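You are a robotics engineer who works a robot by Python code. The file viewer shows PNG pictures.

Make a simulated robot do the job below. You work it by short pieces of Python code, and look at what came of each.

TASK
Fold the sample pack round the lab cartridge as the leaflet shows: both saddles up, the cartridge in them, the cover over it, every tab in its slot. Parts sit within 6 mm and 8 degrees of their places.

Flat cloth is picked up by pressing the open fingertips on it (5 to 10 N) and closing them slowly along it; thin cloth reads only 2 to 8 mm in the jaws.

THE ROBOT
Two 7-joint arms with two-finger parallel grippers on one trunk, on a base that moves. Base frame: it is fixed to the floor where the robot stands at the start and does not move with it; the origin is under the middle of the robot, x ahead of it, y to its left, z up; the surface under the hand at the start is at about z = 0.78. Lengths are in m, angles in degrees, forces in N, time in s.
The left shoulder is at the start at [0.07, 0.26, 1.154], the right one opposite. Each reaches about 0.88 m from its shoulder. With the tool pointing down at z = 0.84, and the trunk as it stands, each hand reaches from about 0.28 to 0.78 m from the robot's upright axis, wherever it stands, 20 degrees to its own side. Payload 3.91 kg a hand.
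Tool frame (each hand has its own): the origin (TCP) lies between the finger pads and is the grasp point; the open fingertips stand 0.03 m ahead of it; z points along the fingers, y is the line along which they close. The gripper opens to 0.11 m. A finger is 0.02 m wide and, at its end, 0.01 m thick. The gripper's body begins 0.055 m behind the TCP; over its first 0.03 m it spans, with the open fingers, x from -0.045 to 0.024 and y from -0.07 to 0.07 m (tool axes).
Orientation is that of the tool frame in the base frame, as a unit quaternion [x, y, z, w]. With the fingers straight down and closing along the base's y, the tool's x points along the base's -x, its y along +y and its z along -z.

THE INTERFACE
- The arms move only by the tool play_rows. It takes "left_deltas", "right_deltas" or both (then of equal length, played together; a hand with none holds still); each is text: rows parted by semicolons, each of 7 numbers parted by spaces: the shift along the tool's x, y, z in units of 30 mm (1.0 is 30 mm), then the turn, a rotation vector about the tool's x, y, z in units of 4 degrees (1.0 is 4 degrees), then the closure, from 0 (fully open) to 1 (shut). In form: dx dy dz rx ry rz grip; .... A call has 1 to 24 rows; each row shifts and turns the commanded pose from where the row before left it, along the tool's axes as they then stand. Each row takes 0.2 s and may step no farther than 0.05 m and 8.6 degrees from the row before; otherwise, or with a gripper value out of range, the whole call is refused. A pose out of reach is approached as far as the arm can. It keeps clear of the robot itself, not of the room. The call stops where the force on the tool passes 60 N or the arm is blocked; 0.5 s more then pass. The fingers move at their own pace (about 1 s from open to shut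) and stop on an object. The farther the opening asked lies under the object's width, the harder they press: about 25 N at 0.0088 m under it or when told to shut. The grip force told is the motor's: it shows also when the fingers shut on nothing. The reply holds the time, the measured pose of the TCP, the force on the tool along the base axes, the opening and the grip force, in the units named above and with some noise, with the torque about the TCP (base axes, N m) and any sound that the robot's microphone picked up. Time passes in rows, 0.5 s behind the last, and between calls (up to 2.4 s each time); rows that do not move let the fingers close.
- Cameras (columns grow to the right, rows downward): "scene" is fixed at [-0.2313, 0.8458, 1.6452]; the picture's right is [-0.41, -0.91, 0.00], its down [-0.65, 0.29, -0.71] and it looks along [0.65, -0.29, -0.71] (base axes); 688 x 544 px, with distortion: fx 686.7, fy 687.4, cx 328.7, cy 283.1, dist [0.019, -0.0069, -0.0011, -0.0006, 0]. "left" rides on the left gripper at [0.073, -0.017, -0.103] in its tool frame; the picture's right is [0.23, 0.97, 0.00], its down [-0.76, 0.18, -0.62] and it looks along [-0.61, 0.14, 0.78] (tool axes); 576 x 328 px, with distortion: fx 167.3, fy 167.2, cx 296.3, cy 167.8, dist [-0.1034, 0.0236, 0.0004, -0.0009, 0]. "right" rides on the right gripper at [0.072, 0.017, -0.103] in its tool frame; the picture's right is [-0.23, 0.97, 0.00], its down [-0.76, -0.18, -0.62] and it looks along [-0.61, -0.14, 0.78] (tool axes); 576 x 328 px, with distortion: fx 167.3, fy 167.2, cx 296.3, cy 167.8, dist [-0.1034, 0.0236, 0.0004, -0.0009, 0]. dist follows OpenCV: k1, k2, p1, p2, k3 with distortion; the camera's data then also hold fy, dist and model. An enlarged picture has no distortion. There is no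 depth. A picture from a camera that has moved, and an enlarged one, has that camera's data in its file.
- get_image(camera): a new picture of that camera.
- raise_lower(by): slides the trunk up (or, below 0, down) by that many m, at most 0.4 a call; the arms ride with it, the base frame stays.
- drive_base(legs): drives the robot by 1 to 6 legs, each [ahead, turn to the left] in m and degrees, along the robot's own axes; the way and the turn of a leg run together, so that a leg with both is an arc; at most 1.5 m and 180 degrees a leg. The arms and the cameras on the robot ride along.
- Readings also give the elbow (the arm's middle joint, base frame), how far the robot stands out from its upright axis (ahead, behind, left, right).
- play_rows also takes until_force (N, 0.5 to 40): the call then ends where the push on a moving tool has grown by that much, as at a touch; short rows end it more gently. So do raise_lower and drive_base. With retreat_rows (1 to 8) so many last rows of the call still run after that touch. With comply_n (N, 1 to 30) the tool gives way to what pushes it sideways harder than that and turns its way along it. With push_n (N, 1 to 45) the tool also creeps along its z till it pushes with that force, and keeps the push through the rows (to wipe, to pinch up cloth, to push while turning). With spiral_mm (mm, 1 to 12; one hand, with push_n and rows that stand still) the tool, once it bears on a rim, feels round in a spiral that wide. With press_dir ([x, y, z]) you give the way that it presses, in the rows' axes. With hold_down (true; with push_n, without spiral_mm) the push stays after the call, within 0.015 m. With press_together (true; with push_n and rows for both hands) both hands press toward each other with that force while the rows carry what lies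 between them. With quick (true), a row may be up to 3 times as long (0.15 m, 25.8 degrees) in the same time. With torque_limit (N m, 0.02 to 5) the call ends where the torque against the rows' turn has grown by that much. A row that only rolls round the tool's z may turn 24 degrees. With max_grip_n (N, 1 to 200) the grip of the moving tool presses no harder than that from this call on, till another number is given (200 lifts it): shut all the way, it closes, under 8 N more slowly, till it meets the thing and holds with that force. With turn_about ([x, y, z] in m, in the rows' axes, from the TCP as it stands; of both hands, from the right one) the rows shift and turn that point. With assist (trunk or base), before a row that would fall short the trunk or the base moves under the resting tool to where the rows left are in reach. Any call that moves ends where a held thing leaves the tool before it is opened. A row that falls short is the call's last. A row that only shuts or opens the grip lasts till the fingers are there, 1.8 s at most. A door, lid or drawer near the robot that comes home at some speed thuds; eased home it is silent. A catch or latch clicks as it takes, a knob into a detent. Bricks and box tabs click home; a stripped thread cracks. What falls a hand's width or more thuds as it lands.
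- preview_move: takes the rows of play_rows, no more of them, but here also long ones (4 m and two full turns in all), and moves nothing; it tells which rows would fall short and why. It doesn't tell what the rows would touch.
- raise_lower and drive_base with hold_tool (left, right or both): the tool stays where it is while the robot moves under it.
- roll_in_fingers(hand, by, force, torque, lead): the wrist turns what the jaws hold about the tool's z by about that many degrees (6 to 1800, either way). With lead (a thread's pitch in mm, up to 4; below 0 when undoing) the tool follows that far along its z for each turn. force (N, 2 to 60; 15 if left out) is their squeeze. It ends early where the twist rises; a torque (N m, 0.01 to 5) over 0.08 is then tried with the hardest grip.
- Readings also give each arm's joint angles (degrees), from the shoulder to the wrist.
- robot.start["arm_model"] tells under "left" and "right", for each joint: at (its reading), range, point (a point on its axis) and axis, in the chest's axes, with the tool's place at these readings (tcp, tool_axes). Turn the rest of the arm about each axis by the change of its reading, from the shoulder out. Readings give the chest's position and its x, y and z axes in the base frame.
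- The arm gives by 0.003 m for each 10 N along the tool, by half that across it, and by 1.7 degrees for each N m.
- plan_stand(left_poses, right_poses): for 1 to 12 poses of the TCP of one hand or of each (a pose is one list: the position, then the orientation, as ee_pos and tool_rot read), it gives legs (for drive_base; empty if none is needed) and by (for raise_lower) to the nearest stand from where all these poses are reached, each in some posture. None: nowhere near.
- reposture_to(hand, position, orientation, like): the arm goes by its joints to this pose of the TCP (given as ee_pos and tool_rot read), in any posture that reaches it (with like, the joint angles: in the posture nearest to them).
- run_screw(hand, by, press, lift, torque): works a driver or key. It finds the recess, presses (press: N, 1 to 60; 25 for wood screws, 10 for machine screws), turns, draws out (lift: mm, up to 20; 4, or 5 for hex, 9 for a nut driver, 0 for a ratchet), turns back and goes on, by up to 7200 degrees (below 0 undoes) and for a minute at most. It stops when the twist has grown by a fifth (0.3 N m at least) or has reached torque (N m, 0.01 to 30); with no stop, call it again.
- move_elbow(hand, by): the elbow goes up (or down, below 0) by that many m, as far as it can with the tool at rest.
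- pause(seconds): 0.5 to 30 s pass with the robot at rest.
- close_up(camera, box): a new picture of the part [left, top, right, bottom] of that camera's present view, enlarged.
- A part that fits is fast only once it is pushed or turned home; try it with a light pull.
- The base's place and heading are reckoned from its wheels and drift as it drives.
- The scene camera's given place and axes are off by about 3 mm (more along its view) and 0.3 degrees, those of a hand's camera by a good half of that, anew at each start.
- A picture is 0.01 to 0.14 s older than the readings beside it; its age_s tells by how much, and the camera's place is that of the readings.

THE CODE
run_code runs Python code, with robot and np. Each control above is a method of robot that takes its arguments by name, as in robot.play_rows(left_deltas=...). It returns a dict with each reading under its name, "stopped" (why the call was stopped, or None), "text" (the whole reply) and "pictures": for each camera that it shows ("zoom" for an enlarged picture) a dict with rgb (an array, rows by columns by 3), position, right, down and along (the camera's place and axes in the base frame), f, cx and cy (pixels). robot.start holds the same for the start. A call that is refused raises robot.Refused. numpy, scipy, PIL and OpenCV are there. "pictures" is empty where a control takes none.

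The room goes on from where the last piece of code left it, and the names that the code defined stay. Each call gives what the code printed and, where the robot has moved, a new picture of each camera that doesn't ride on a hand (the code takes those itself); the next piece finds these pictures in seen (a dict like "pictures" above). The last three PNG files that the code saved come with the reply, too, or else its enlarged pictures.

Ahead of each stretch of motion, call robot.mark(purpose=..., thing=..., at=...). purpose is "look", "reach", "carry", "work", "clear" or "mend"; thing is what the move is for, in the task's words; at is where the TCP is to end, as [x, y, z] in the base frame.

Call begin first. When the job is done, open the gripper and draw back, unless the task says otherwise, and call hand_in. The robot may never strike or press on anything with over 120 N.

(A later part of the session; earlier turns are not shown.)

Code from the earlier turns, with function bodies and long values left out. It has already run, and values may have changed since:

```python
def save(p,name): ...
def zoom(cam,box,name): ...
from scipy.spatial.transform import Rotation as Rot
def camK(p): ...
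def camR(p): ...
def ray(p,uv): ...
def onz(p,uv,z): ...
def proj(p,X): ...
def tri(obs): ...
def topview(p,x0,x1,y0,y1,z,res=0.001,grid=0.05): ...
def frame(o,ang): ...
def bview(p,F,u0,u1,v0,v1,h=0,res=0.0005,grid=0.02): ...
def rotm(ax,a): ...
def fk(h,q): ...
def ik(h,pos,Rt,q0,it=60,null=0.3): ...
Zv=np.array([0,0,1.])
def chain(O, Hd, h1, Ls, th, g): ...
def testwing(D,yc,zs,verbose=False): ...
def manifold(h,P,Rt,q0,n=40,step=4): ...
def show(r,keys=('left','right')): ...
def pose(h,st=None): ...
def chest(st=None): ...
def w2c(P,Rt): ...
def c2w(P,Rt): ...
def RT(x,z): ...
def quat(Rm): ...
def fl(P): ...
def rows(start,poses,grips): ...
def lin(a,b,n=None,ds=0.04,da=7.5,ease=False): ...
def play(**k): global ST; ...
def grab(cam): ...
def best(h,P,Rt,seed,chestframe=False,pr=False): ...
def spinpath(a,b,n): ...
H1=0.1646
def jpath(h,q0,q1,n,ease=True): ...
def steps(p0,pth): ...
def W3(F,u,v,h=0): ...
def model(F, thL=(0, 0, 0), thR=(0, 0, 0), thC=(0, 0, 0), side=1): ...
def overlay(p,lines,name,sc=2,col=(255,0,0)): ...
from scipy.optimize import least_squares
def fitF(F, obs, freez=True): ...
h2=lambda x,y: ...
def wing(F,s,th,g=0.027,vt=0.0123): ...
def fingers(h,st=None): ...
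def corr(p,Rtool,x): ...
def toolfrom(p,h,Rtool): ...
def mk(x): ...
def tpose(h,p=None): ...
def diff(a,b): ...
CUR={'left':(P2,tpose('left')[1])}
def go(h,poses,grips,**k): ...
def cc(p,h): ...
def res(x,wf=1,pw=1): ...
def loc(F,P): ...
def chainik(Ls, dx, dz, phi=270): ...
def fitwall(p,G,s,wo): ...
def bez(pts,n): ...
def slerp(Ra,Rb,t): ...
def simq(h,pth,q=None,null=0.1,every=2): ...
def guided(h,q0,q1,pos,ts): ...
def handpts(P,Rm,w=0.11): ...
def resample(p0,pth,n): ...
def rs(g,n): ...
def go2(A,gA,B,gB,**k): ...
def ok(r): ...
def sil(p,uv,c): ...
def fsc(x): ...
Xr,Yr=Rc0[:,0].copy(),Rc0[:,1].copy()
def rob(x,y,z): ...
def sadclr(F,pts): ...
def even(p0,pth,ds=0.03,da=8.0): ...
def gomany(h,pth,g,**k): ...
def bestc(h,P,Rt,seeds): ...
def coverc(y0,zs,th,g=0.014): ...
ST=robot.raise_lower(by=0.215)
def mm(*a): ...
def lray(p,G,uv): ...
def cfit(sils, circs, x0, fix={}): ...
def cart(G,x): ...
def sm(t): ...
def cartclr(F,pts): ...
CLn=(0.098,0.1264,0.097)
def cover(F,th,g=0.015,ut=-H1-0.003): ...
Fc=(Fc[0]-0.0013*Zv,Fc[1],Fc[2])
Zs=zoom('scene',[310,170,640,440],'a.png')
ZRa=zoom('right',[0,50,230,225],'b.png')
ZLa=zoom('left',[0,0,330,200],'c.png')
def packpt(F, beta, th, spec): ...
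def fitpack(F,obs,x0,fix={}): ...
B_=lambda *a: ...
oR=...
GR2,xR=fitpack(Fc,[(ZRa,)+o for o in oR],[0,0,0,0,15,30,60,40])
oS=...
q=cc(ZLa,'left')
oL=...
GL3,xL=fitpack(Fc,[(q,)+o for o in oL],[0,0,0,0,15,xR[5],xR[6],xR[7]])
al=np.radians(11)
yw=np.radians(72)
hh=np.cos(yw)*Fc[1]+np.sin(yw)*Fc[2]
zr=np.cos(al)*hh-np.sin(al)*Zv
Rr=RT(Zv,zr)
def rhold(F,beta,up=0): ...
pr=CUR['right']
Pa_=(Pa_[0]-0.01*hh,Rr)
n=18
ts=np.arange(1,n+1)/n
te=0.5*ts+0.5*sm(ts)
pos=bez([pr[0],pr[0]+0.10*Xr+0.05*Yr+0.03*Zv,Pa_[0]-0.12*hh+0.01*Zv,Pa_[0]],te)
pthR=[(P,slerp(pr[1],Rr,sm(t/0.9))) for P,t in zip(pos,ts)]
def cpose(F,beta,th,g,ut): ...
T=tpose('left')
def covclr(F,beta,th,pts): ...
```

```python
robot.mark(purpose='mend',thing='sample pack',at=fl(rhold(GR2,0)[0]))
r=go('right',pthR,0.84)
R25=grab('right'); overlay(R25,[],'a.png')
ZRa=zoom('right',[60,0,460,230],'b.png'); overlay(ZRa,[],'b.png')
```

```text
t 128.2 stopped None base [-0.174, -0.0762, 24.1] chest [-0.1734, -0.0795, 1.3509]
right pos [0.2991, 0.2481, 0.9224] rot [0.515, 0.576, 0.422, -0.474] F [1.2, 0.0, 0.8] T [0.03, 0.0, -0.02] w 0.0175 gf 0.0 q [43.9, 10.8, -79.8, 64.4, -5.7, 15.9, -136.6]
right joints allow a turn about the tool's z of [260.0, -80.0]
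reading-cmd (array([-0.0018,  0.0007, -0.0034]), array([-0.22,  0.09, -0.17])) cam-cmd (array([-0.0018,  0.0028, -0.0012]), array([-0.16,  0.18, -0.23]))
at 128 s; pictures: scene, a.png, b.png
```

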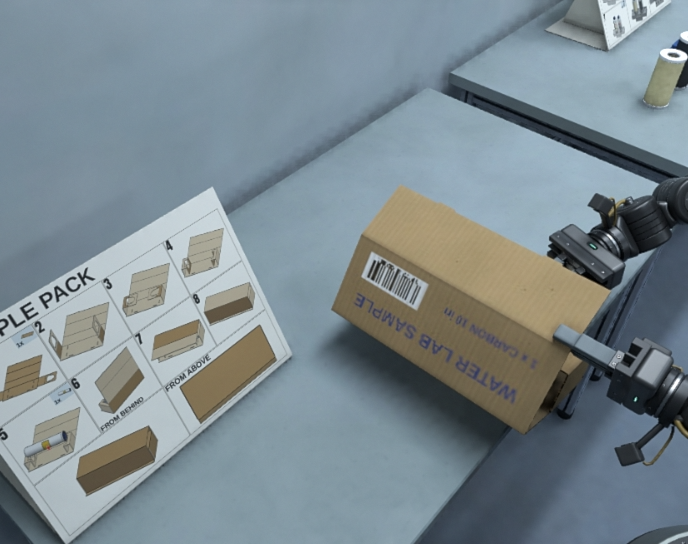

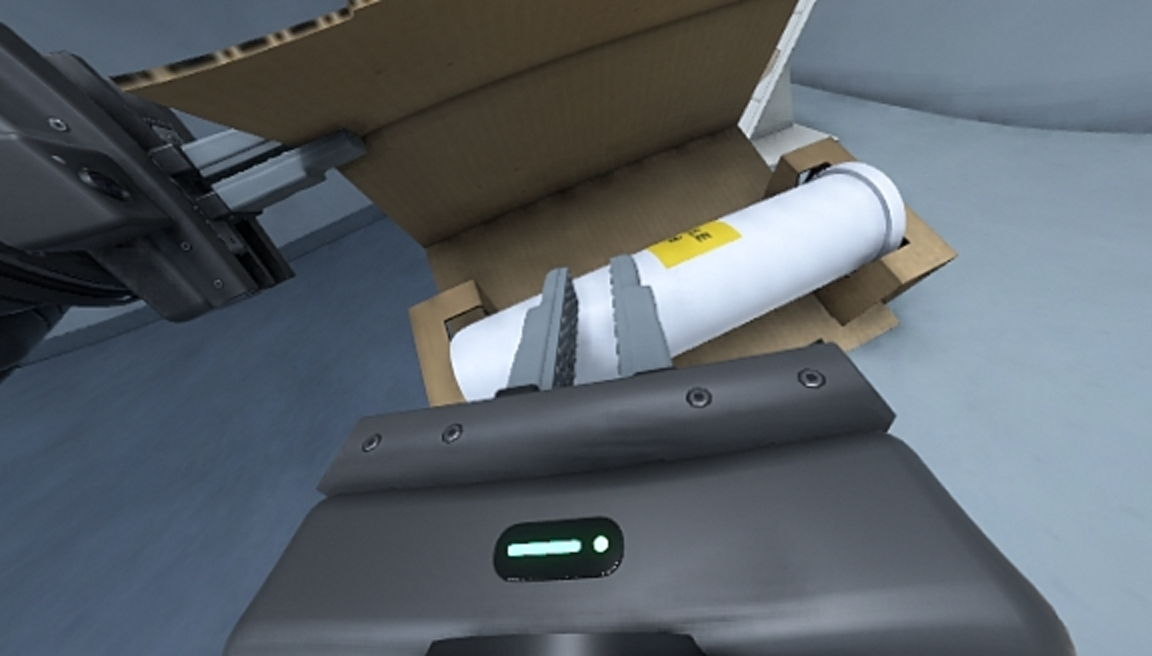

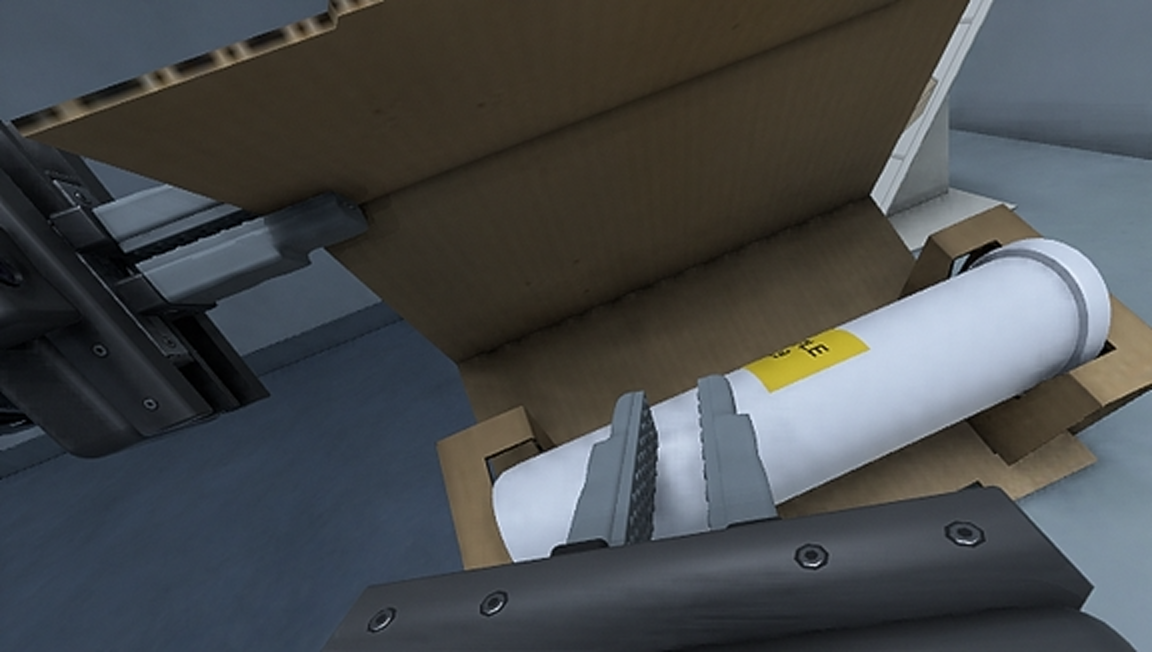

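```python
oR=[(B_(-165.6,139.7,67.7),(437,441)),(B_(-118.8,139.7,67.7),(523,406)),(B_(-143.8,119,68.2),(486,456)),(B_(165.6,139.7,67.7),(1003,204)),(B_(118.8,139.7,67.7),(930,236)),(B_(143.8,119,68.2),(996,241)),(B_(143.8,39,68.2),(1117,347)),(B_(164.6,0,0),(1097,462)),(B_(118.4,18.3,0),(1007,466)),((1,-H1,0,1),(457,362)),((1,H1,0,1),(870,195)),((2,-H1,0.097,1),(22,137))]
GR3,xR=fitpack(Fc,[(ZRa,)+o for o in oR],xR)
CUR['right']=(tpose('right')[0],Rr); pr=CUR['right']
pc=rhold(GR3,xR[4],0.0); print('to contact',loc((pr[0],Fc[1],Fc[2]),pc[0]))
robot.mark(purpose='mend',thing='sample pack',at=fl(rhold(GR3,0)[0]))
pth=lin(pr,(pc[0]+0.004*Zv,Rr),n=2)+[(pc[0]+d*Zv,Rr) for d in (0.001,-0.002)]
r=go('right',pth,0.84)
```

```text
du dv dz yaw tilt th [ 1.2  1.   3.8 -0.3 18.9 11.1 91.4 35. ] 
 [-0.2  0.3  0.1 -0.4 -0.1  0.6  0.2 -0.3 -0.3 -0.7 -0.3 -0.4 -0.8  0.6  0.7 -0.5 -0.2  0.6  0.8  0.5  0.6 -0.5 -0.   0. ]
to contact [ 0.0074  0.0181 -0.0161]
t 129.4 stopped None base [-0.174, -0.0762, 24.1] chest [-0.1738, -0.0795, 1.351]
right pos [0.2993, 0.2682, 0.9073] rot [0.514, 0.574, 0.424, -0.475] F [1.0, 0.4, 5.8] T [0.11, 0.09, 0.0] w 0.0173 gf 0.0 q [44.0, 5.9, -80.4, 55.5, -4.8, 20.2, -137.4]
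right joints allow a turn about the tool's z of [240.0, -90.0]
reading-cmd (array([ 0.0012, -0.0015,  0.0008]), array([ 0.13,  0.1 , -0.28])) cam-cmd (array([ 0.0005, -0.0016,  0.002 ]), array([ 0.17,  0.13, -0.19]))
at 129 s; pictures: scene
```

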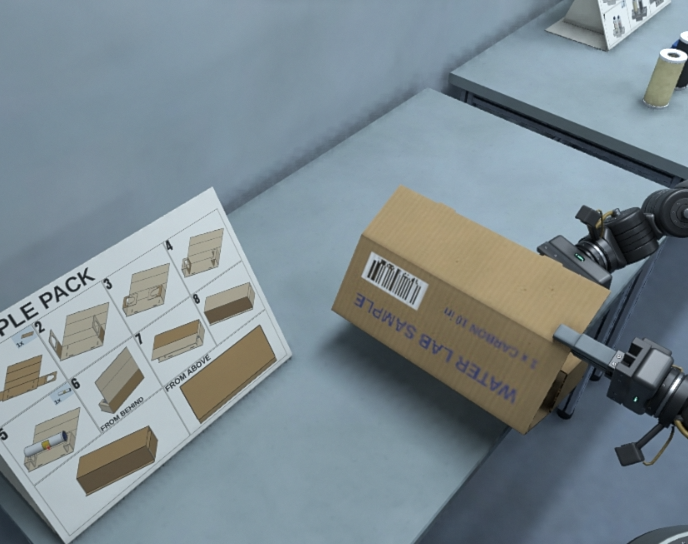

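```python
gc,utc=0.0145,-H1-0.004
T=tpose('left'); CUR['left']=(T[0],CUR['left'][1])
b0,th0=19.4,np.array([8.6,93.7,34.3])
m0=cpose(GL3,b0,th0,gc,utc); offP=CUR['left'][0]-m0[0]; offR=CUR['left'][1]@m0[1].T; print(offP,np.degrees(Rot.from_matrix(offR).as_rotvec()))
n=14; A=[];B=[]
r0=rhold(GR3,xR[4])[0]; offr=CUR['right'][0]-r0
for t in np.arange(1,n+1)/n:
    s=0.5*t+0.5*sm(t)
    P,Rm=cpose(GL3,b0*(1-s),th0+s*np.array([36,0,0]),gc,utc); A.append((P+offP,offR@Rm))
    B.append((rhold(GR3,xR[4]*(1-s))[0]+offr+0.002*s*Zv,Rr))
print(steps(CUR['left'],A),steps(CUR['right'],B))
r=go2(A+[A[-1]]*2,1.0,B+[B[-1]]*2,0.84,until_force=15)
R25=grab('right'); overlay(R25,[],'a.png')
ZRa=zoom('right',[60,0,460,230],'b.png'); overlay(ZRa,[],'b.png')
```

```text
[0.0001 0.0022 0.0007] [ 0.      0.     -0.1811]
(np.float64(0.005811221230371815), np.float64(1.4760932944606466)) (np.float64(0.003460570779442097), np.float64(0.0))
t 132.9 stopped None base [-0.174, -0.0762, 24.1] chest [-0.1738, -0.0796, 1.3509]
left pos [0.1626, 0.2972, 0.9385] rot [0.339, 0.621, 0.57, 0.418] F [-0.5, 1.2, -1.6] T [-0.17, -0.02, 0.34] w 0.002 gf 24.9 q [3.9, 27.2, -69.0, 102.6, 69.4, -8.5, -67.0]
right pos [0.2865, 0.2988, 0.8893] rot [0.512, 0.575, 0.425, -0.476] F [0.4, 0.0, 4.7] T [0.14, -0.05, 0.01] w 0.0177 gf 0.4 q [43.7, -1.7, -81.3, 43.5, -3.3, 24.6, -138.4]
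left_mean force [-0.69, 1.58, -2.72]
right_mean force [0.27, -0.06, 5.06]
left joints allow a turn about the tool's z of [110.0, -250.0]
right joints allow a turn about the tool's z of [360.0, -90.0]
left cam-cmd (array([-0.0001, -0.0024, -0.0002]), array([-0.29, -0.13,  0.45]))
right cam-cmd (array([ 0.0009, -0.0019,  0.0016]), array([ 0.24, -0.03, -0.39]))
at 133 s; pictures: scene, a.png, b.png
```

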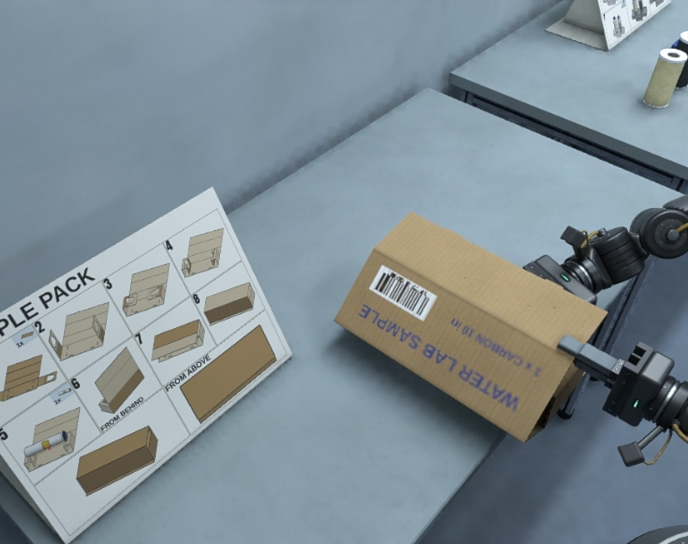

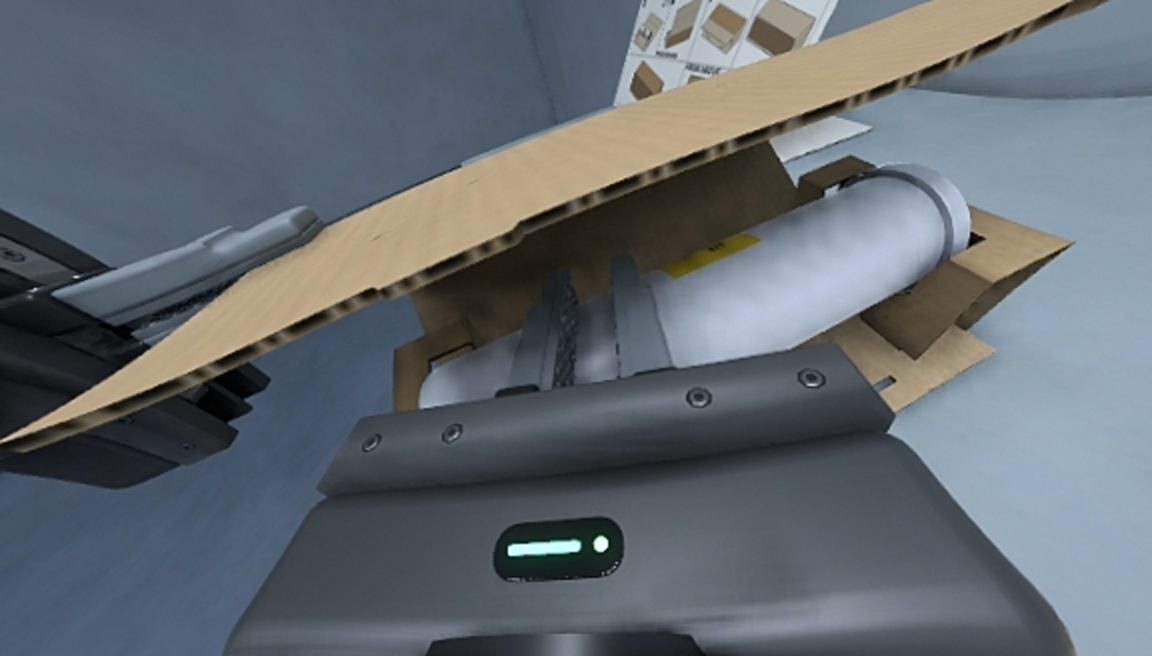

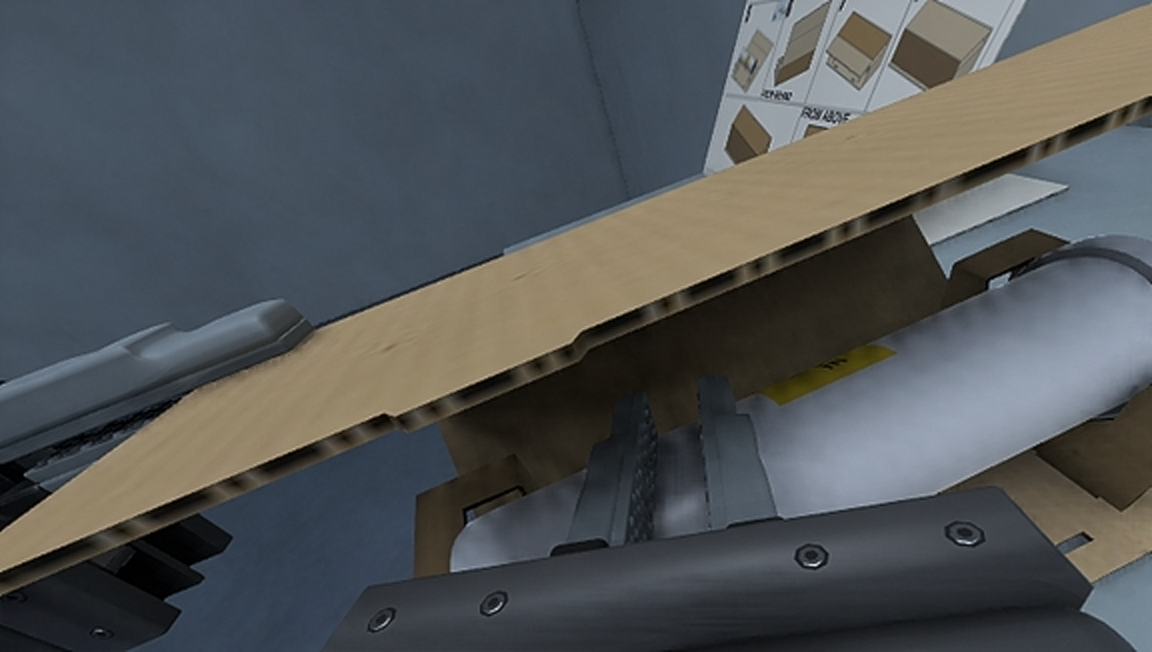

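```python
ZLa=zoom('left',[0,0,330,200],'c.png'); overlay(ZLa,[],'c.png')
Zs=zoom('scene',[310,170,640,450],'a.png'); overlay(Zs,[],'a.png')
```

```text
at 133 s; pictures: c.png, a.png
```

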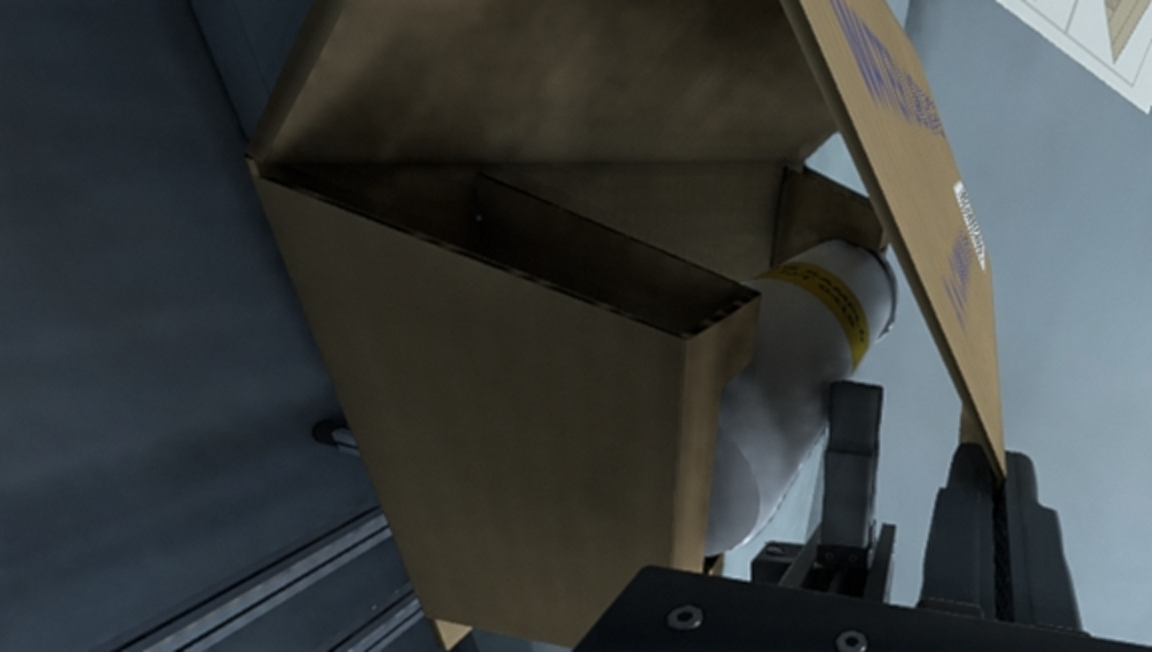

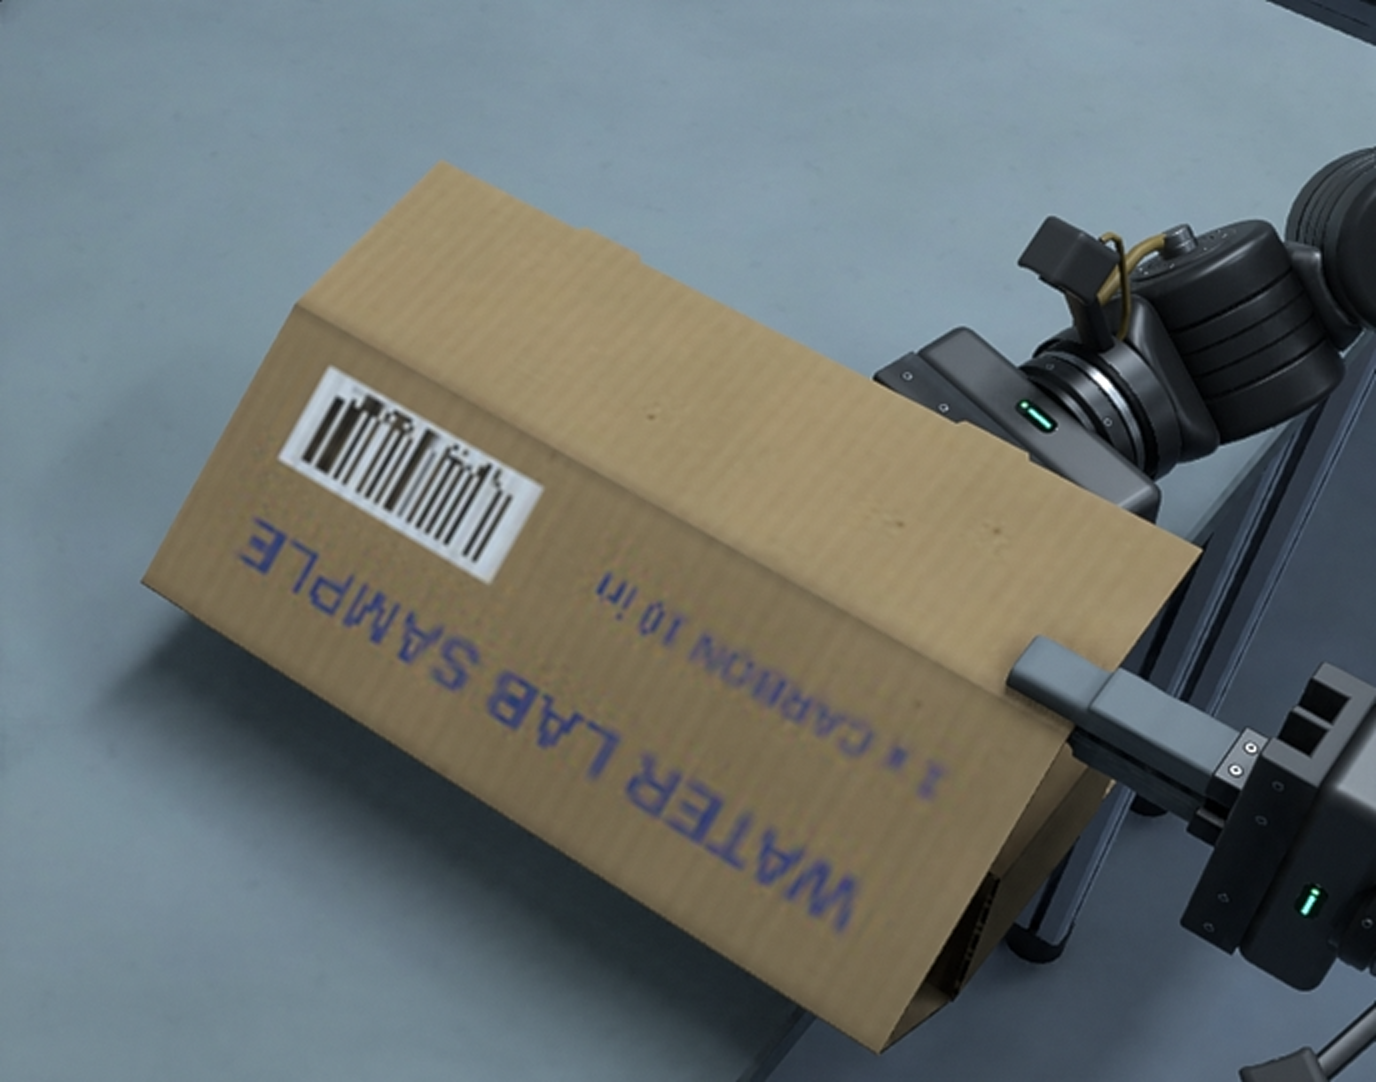

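```python
q=cc(ZLa,'left')
oL=[(B_(-165.6,139.7,67.7),(686,338)),(B_(-118.8,139.7,67.7),(761,293)),(B_(-164.6,0,0),(450,652)),(B_(-166,139.7,-1.5),(256,172)),(B_(-166,18.3,-1.5),(430,616)),(B_(164.6,141,0),(803,166)),(B_(-118.4,139.7,0),(480,172)),((2,-H1,0,-1),(1004,477))]
GL4,xL=fitpack(Fc,[(q,)+o for o in oL],[0,0,0,0,2,43,93,34],{7:34})
oS=[((1,H1,0,-1),(141,583)),((2,H1,0,-1),(297,302)),((2,H1,0.097,-1),(441,160)),((1,-H1,0,-1),(880,1053)),((2,-H1,0.097,-1),(1202,550)),(B_(-165.6,139.7,67.7),(1000,876)),(B_(-164.6,142.5,-1.5),(952,1003))]
GS3,xS=fitpack(Fc,[(Zs,)+o for o in oS],[0,8,0,0,2,43,93,34],{2:3})
hp=handpts(*tpose('right'),0.0175)
for th in [(55,78,32),(65,63,30),(75,50,28),(82,41,28),(89,33,28),(89,38,28),(89,38,20)]:
    lp=handpts(*cpose(GL4,0,th,gc,utc),0.003)
    print(th,'cover',covclr(GL4,0,th,hp).round(3),'hands',np.linalg.norm(hp[:,None]-lp[None],axis=2).min().round(3),w2c(*cpose(GL4,0,th,gc,utc))[0])
```

```text
du dv dz yaw tilt th [  1.3  -9.2   4.2   0.4   2.6  33.4 101.1  34. ] 
 [-1.6  0.1  0.  -0.3  0.4 -0.4  0.1 -0.3 -0.7  1.3  0.5 -0.7  1.9  0.1  0.   0. ]
du dv dz yaw tilt th [ 0.4  7.7  3.   0.6  4.6 33.  99.6 36.4] 
 [ 0.1 -0.1 -0.5 -0.1  0.6  1.1 -1.4 -0.5 -0.6 -1.4  3.1  2.  -1.1 -0.8]
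(55, 78, 32) cover 0.022 hands 0.054 [ 0.4623  0.1899 -0.39  ]
(65, 63, 30) cover 0.008 hands 0.061 [ 0.4624  0.1841 -0.3726]
(75, 50, 28) cover 0.021 hands 0.066 [ 0.4625  0.1739 -0.3617]
(82, 41, 28) cover 0.024 hands 0.059 [ 0.4626  0.1661 -0.3564]
(89, 33, 28) cover 0.022 hands 0.05 [ 0.4628  0.1561 -0.354 ]
(89, 38, 28) cover 0.007 hands 0.046 [ 0.4629  0.1464 -0.3614]
(89, 38, 20) cover 0.015 hands 0.044 [ 0.4629  0.1474 -0.3596]
at 133 s; pictures: none, as the robot has not moved
```

```python
Fk=frame(np.r_[(GL4[0]+0.001*GL4[2])[:2],0.7835],np.degrees(np.arctan2(GL4[1][1],GL4[1][0]))+0.1)
T=tpose('left'); b0,th0=3.5,np.array([33.5,100.3,35.0])
m0=cpose(Fk,b0,th0,gc,utc); print(diff(T,m0))
CUR['left']=(T[0],CUR['left'][1]); offP=T[0]-m0[0]; offR=CUR['left'][1]@m0[1].T
n=10;A=[];B=[]; pr=CUR['right']
for t in np.arange(1,n+1)/n:
    P,Rm=cpose(Fk,b0*max(0,1-t*2),th0+t*(np.array([50,68,31])-th0),gc,utc); A.append((P+offP,slerp(offR,np.eye(3),t)@Rm))
    B.append((pr[0]-0.006*min(1,t*2)*Zv,Rr))
print(steps(CUR['left'],A))
robot.mark(purpose='work',thing='cover',at=fl(cpose(Fk,0,(82,44,28),gc,utc)[0]))
r=go2(A+[A[-1]]*2,1.0,B+[B[-1]]*2,0.84)
ZLa=zoom('left',[0,0,330,200],'c.png')
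def lines(F,beta,th):
    out=[np.array([packpt(F,beta,th,('b',u,v,0)) for u,v in [(-H1,0),(H1,0),(H1,0.1425),(-H1,0.1425),(-H1,0)]])]
    for s in (-1,1):
        out.append(np.array([packpt(F,beta,th,('b',s*u,v,h)) for u,v,h in [(.166,.0183,0),(.1656,.0183,.0677),(.1656,.1397,.0677),(.166,.1397,0),(.1656,.1397,.0677),(.1188,.1397,.0677),(.1188,.0183,.0677),(.1656,.0183,.0677)]]))
        out.append(np.array([packpt(F,beta,th,('b',s*u,v,0)) for u,v in [(.0692,.0138),(.0995,.0138),(.0995,.0183),(.0692,.0183),(.0692,.0138)]]))
    for i in range(3): out.append(np.array([packpt(F,beta,th,(i,u,l,0)) for u,l in [(-H1,0),(H1,0),(H1,CLn[i]),(-H1,CLn[i]),(-H1,0)]]))
    return out
overlay(cc(ZLa,'left'),lines(Fk,0,(50,68,31)),'c.png')
R25=grab('right'); overlay(R25,lines(Fk,0,(50,68,31)),'a.png')
```

```text
(array([-0.0004, -0.    ,  0.0011]), array([-0.02, -0.  , -0.05]))
(np.float64(0.004711124436797734), np.float64(2.7104558581254636))
t 135.5 stopped None base [-0.174, -0.0762, 24.1] chest [-0.1744, -0.0784, 1.3506]
left pos [0.1507, 0.3174, 0.9763] rot [0.203, 0.677, 0.475, 0.525] F [-1.2, 0.7, -4.6] T [-0.23, 0.06, 0.3] w 0.002 gf 24.9 q [3.0, 31.4, -66.4, 112.2, 68.6, -11.8, -48.2]
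right pos [0.2864, 0.2997, 0.8835] rot [0.511, 0.575, 0.427, -0.476] F [-0.3, 0.5, 7.5] T [0.19, -0.09, 0.02] w 0.0174 gf 0.1 q [43.5, -2.5, -81.4, 41.5, -2.9, 26.2, -138.7]
left_mean force [-1.41, 0.43, -4.62]
right_mean force [0.04, 0.53, 8.3]
left joints allow a turn about the tool's z of [120.0, -220.0]
right joints allow a turn about the tool's z of [360.0, -100.0]
left cam-cmd (array([-0.0009,  0.0009, -0.0012]), array([ 0.  , -0.07,  0.22]))
right cam-cmd (array([0.0021, 0.0004, 0.0043]), array([ 0.58, -0.18, -0.25]))
at 136 s; pictures: scene, c.png, a.png
```

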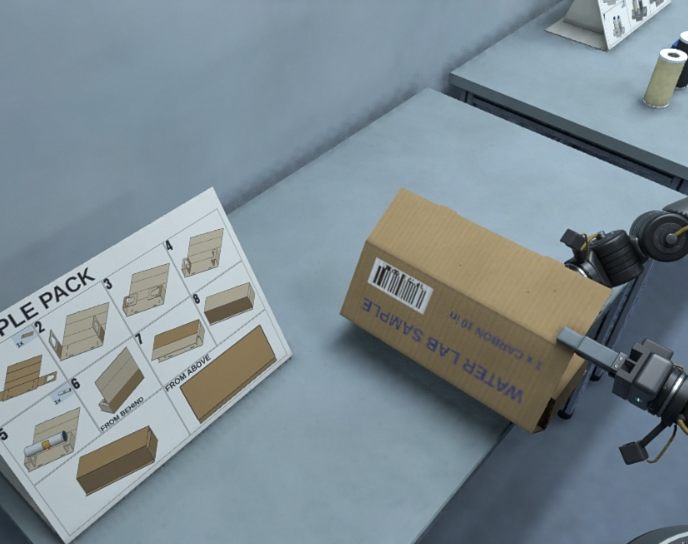

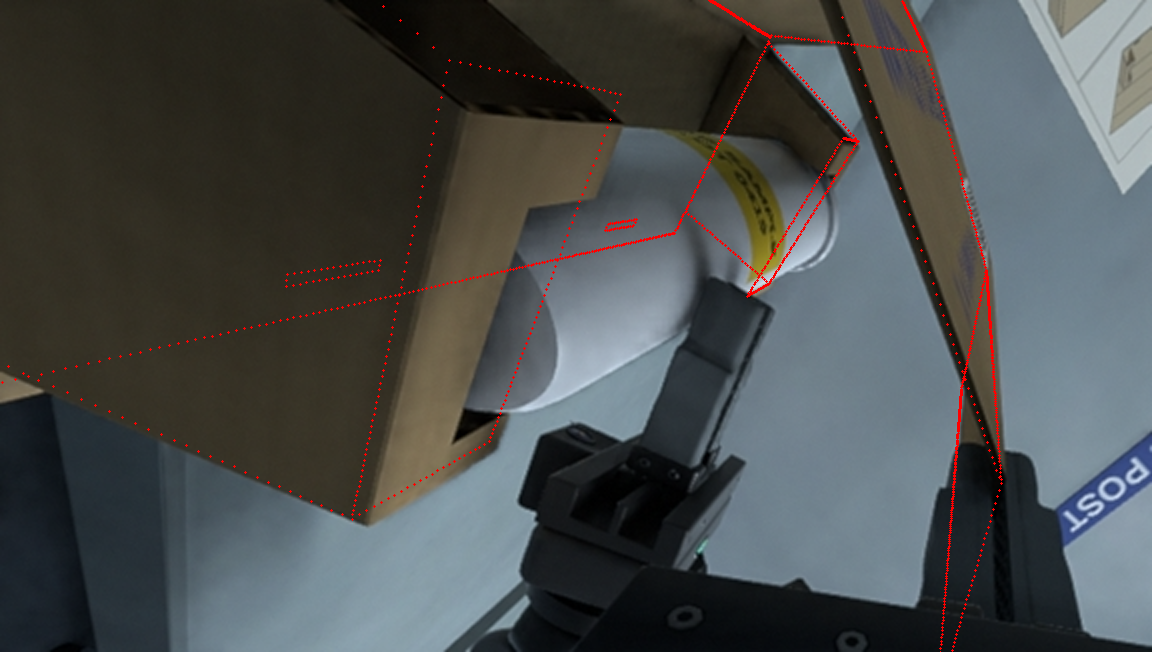

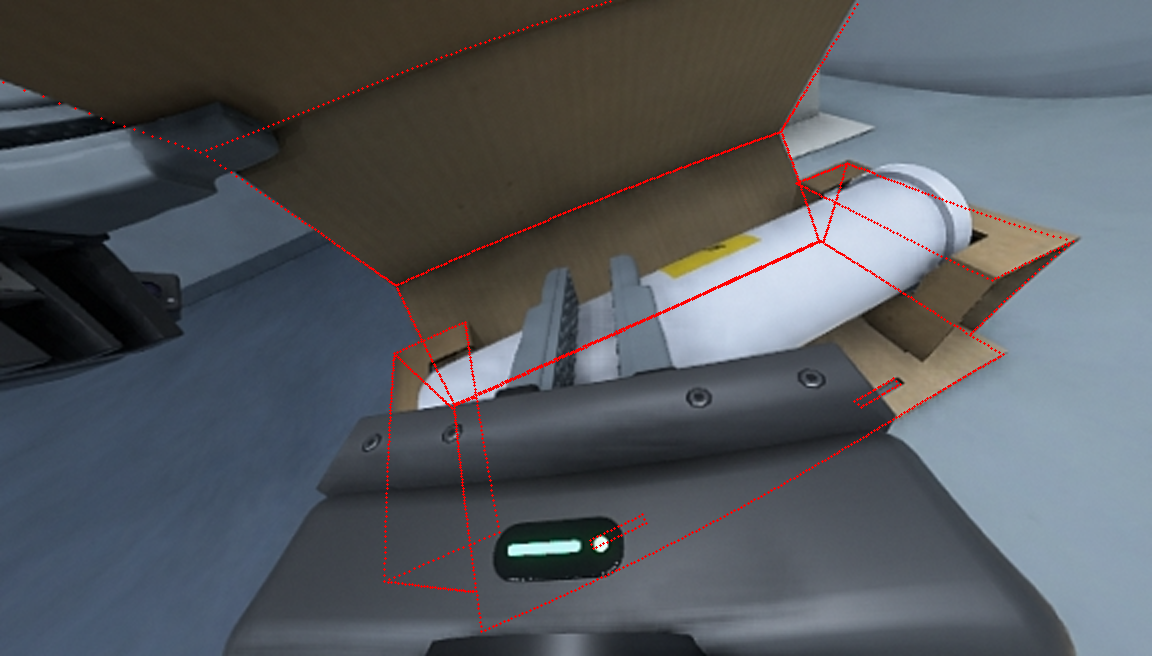

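```python
Fk=(Fk[0]-0.002*Fk[2],Fk[1],Fk[2])
way=np.array([[49,69.5,30.5],[66,45,28],[88,36,27]])
ths=[way[0]+(way[1]-way[0])*t for t in np.arange(1,8)/7]+[way[1]+(way[2]-way[1])*t for t in np.arange(1,9)/8]
m0=cpose(Fk,0,way[0],gc,utc); offP=CUR['left'][0]-m0[0]; print(offP)
A=[(cpose(Fk,0,t,gc,utc)[0]+offP*(1-(i+1)/15),cpose(Fk,0,t,gc,utc)[1]) for i,t in enumerate(ths)]
pr=CUR['right']; B=[(pr[0]-0.003*min(1,(i+1)/3)*Zv,Rr) for i in range(len(A))]
hp=handpts(*tpose('right'),0.0175); print([round(covclr(Fk,0,t,hp)*1000) for t in ths],steps(CUR['left'],A))
r=go2(A+[A[-1]]*2,1.0,B+[B[-1]]*2,0.84); th=ths[-1]
ZLa=zoom('left',[0,0,330,200],'c.png'); overlay(cc(ZLa,'left'),lines(Fk,0,th),'c.png')
R25=grab('right'); overlay(R25,lines(Fk,0,th),'a.png')
```

```text
[-0.0011  0.0015  0.0027]
[56, 59, 62, 65, 68, 70, 68, 64, 59, 54, 46, 39, 32, 25, 18] (np.float64(0.008298960860699072), np.float64(1.5000000000000162))
t 139.0 stopped None base [-0.174, -0.0762, 24.1] chest [-0.1752, -0.0775, 1.3501]
left pos [0.1826, 0.2524, 0.9937] rot [0.214, 0.673, 0.487, 0.513] F [-2.3, 2.5, -6.5] T [-0.18, 0.04, 0.33] w 0.002 gf 25.0 q [2.3, 19.6, -64.5, 112.4, 67.9, -11.7, -62.2]
right pos [0.2857, 0.2986, 0.8834] rot [0.509, 0.573, 0.431, -0.476] F [-0.6, -2.3, 13.9] T [0.3, -0.11, 0.03] w 0.0173 gf 0.1 q [43.3, -2.8, -81.5, 40.7, -2.6, 27.0, -138.9]
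left_mean force [-1.74, 2.52, -6.55]
right_mean force [-0.55, -1.6, 14.19]
left joints allow a turn about the tool's z of [110.0, -240.0]
right joints allow a turn about the tool's z of [360.0, -100.0]
left cam-cmd (array([-0.0024,  0.0024,  0.0006]), array([ 0.25, -0.06,  0.52]))
right cam-cmd (array([ 0.0012, -0.0014,  0.0059]), array([ 1.03, -0.39, -0.21]))
at 139 s; pictures: scene, c.png, a.png
```

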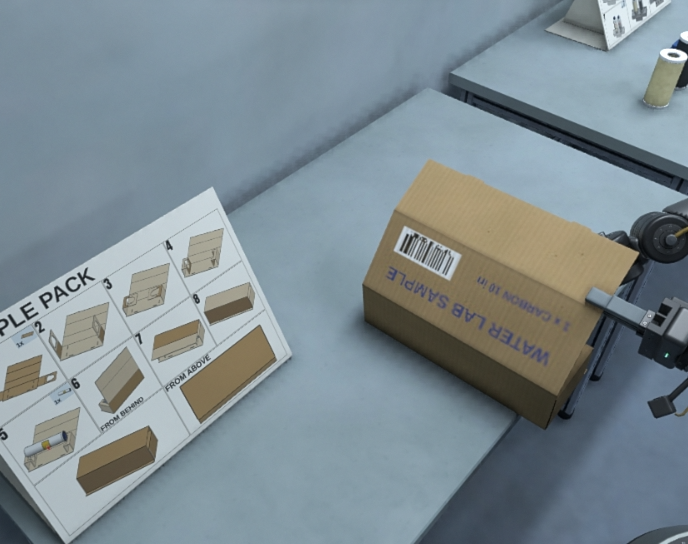

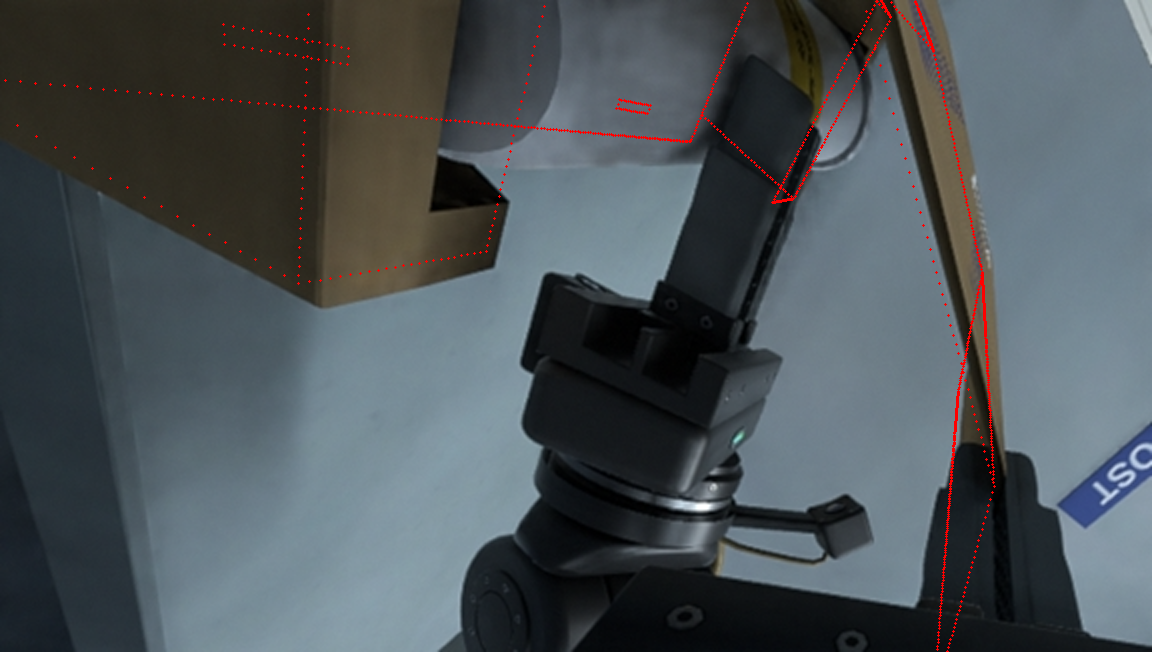

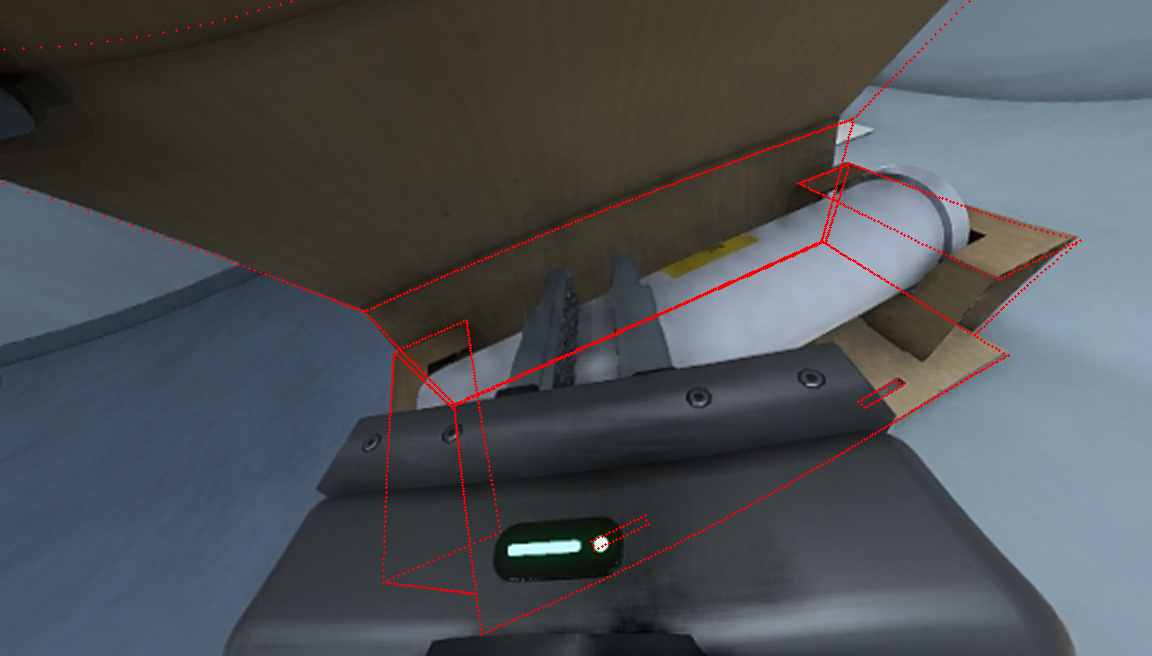

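```python
Zs=zoom('scene',[340,145,670,440],'a.png'); overlay(Zs,[],'a.png')
```

```text
at 139 s; pictures: a.png
```

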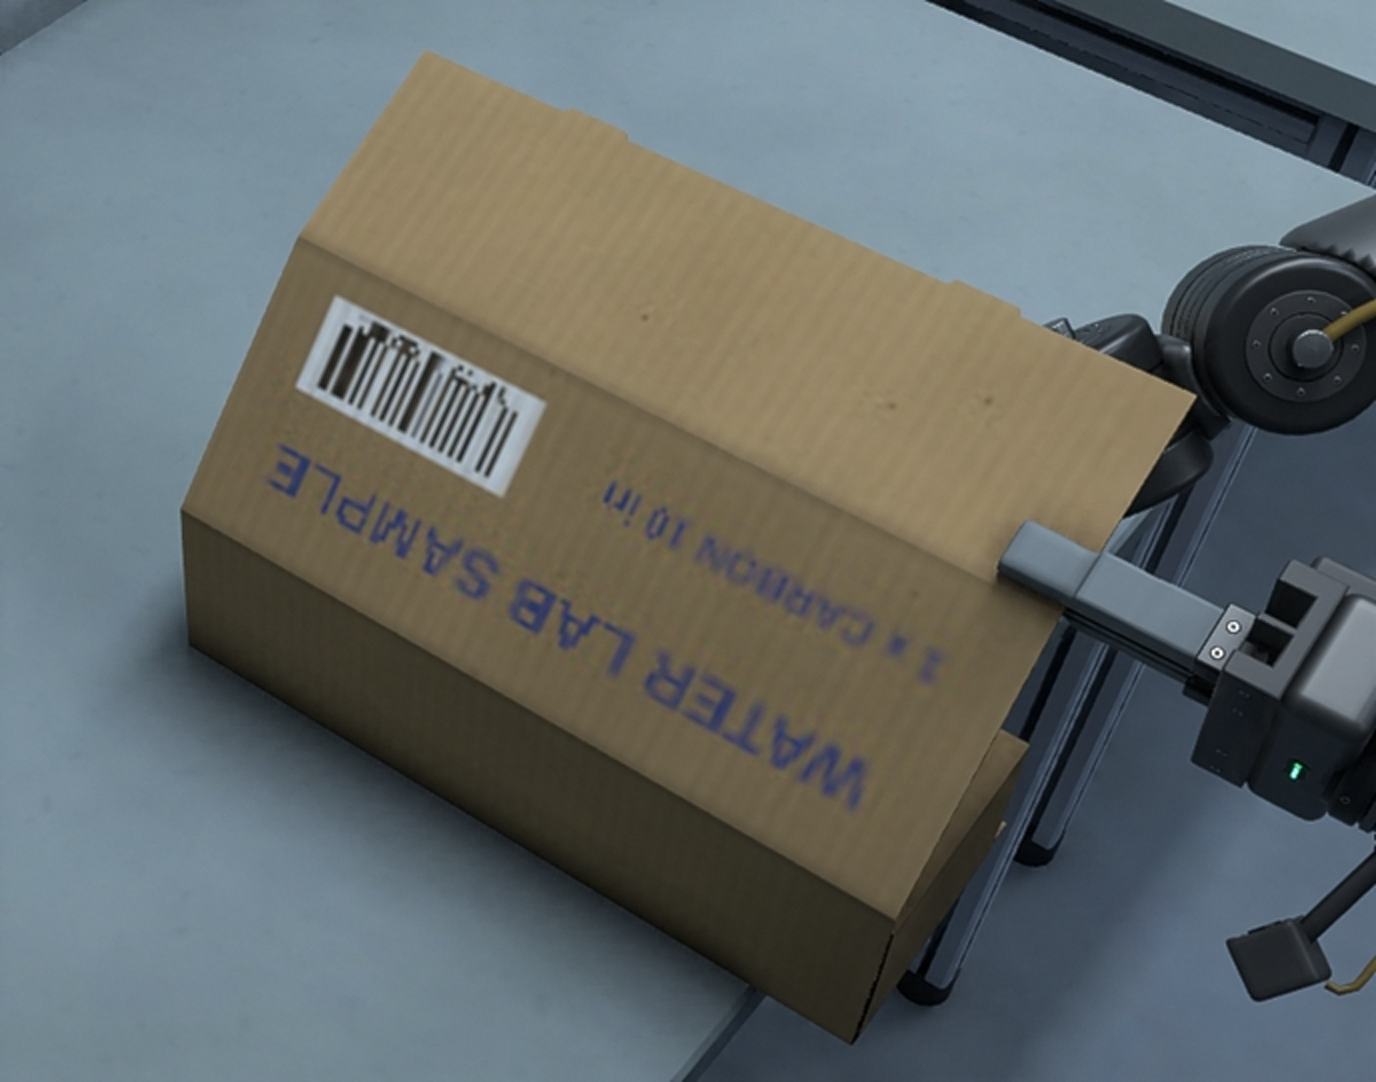

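```python
oS=[((0,H1,0,-1),(190,645)),((1,H1,0,-1),(181,511)),((2,H1,0,-1),(301,236)),((2,H1,0.097,-1),(428,51)),((0,-H1,0,-1),(853,1043)),((1,-H1,0,-1),(893,920)),((2,-H1,0.097,-1),(1196,396)),(B_(-165.6,18.3,67.7),(1029,744)),(B_(-164.6,0,0),(1006,826))]
GS3,xS=fitpack(Fk,[(Zs,)+o for o in oS],[0,8,0,0,1,83,45,24],{2:2})
q=cc(ZLa,'left')
oL=[(B_(-165.6,18.3,67.7),(322,308)),(B_(-118.8,18.3,67.7),(494,267)),(B_(-143.8,39,68.2),(430,211)),(B_(-118.8,39,67.7),(508,202))]
GL5,xL=fitpack(Fk,[(q,)+o for o in oL],[0,0,0,0,xS[4],*xS[5:8]],{2:0,3:0})
T=tpose('left'); print(loc(Fk,T[0]),[loc(Fk,cpose(Fk,0,t,gc,utc)[0]) for t in (xS[5:8],)])
```

```text
du dv dz yaw tilt th [-0.  12.3  2.   1.   1.7 80.1 44.6 26.6] 
 [ 0.2  0.8 -0.8 -0.1 -0.3 -0.1  0.4  1.1 -1.6  0.2 -0.6 -0.6 -0.9 -1.5  3.5  1.2  0.2 -0.7]
du dv dz yaw tilt th [ 5.2 -8.   0.   0.  -0.8 80.1 44.6 26.6] 
 [ 0.  -1.  -0.1  1.2 -0.5 -0.2  0.6  0.3]
[-0.1697  0.0657  0.2089] [array([-0.1686,  0.0745,  0.2058])]
at 139 s; pictures: none, as the robot has not moved
```

```python
piv=W3(Fk,-H1,0.07)[0]; Gt=frame([0,0,0],np.degrees(np.arctan2(Fk[1][1],Fk[1][0]))+0.7)
Fk=(piv+H1*Gt[1]-0.07*Gt[2],Gt[1],Gt[2])
thA=np.array([92.5,37,22.])
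pA=cpose(Fk,0,thA,gc,utc); pA=(pA[0]+0.002*Zv,pA[1]); print(loc(Fk,pA[0]),loc(Fk,CUR['left'][0]),diff(pA,CUR['left']))
hp=handpts(*tpose('right'),0.0175); print(covclr(Fk,0,thA,hp))
cam=grab('right')['position']; print(loc(Fk,cam),loc(Fk,packpt(Fk,0,thA,(2,-0.085,0.1,0))))
robot.mark(purpose='work',thing='cover',at=fl(pA[0]))
r=go('left',lin(CUR['left'],pA,n=4)+[pA]*2,1.0); show(ST,['right'])
Zs=zoom('scene',[340,145,670,440],'a.png'); overlay(Zs,[],'a.png')
R25=grab('right'); overlay(R25,lines(Fk,0,thA),'b.png')
```

```text
[-0.1686  0.0451  0.2029] [-0.1687  0.0626  0.2083] (array([ 0.0077, -0.0157, -0.0054]), array([0.45, 0.22, 0.7 ]))
0.00573366301667271
[-0.0715 -0.0258  0.1895] [-0.085  -0.0301  0.2417]
t 140.3 stopped None base [-0.174, -0.0762, 24.1] chest [-0.1751, -0.0776, 1.3501]
left pos [0.1913, 0.2361, 0.9879] rot [0.213, 0.673, 0.489, 0.512] F [0.6, 3.0, -5.3] T [-0.03, 0.06, 0.15] w 0.002 gf 24.7 q [2.4, 16.4, -64.8, 109.7, 68.1, -10.5, -63.2]
left_mean force [-0.72, 3.1, -5.72]
right_mean force [-0.06, -3.5, 14.66]
left joints allow a turn about the tool's z of [110.0, -240.0]
reading-cmd (array([-0.0021,  0.0024,  0.0015]), array([-0.15, -0.26,  0.26])) cam-cmd (array([-0.0014, -0.0002,  0.0015]), array([-0.17, -0.28,  0.2 ]))
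t 140.3 stopped None base [-0.174, -0.0762, 24.1] chest [-0.1751, -0.0776, 1.3501]
right pos [0.2861, 0.2981, 0.8834] rot [0.509, 0.573, 0.431, -0.476] F [0.1, -3.7, 14.0] T [0.32, -0.12, 0.01] w 0.0173 gf 0.1 q [43.3, -2.7, -81.5, 40.8, -2.5, 26.9, -138.9]
left_mean force [-0.72, 3.1, -5.72]
right_mean force [-0.06, -3.5, 14.66]
left joints allow a turn about the tool's z of [110.0, -240.0]
at 140 s; pictures: scene, a.png, b.png
```

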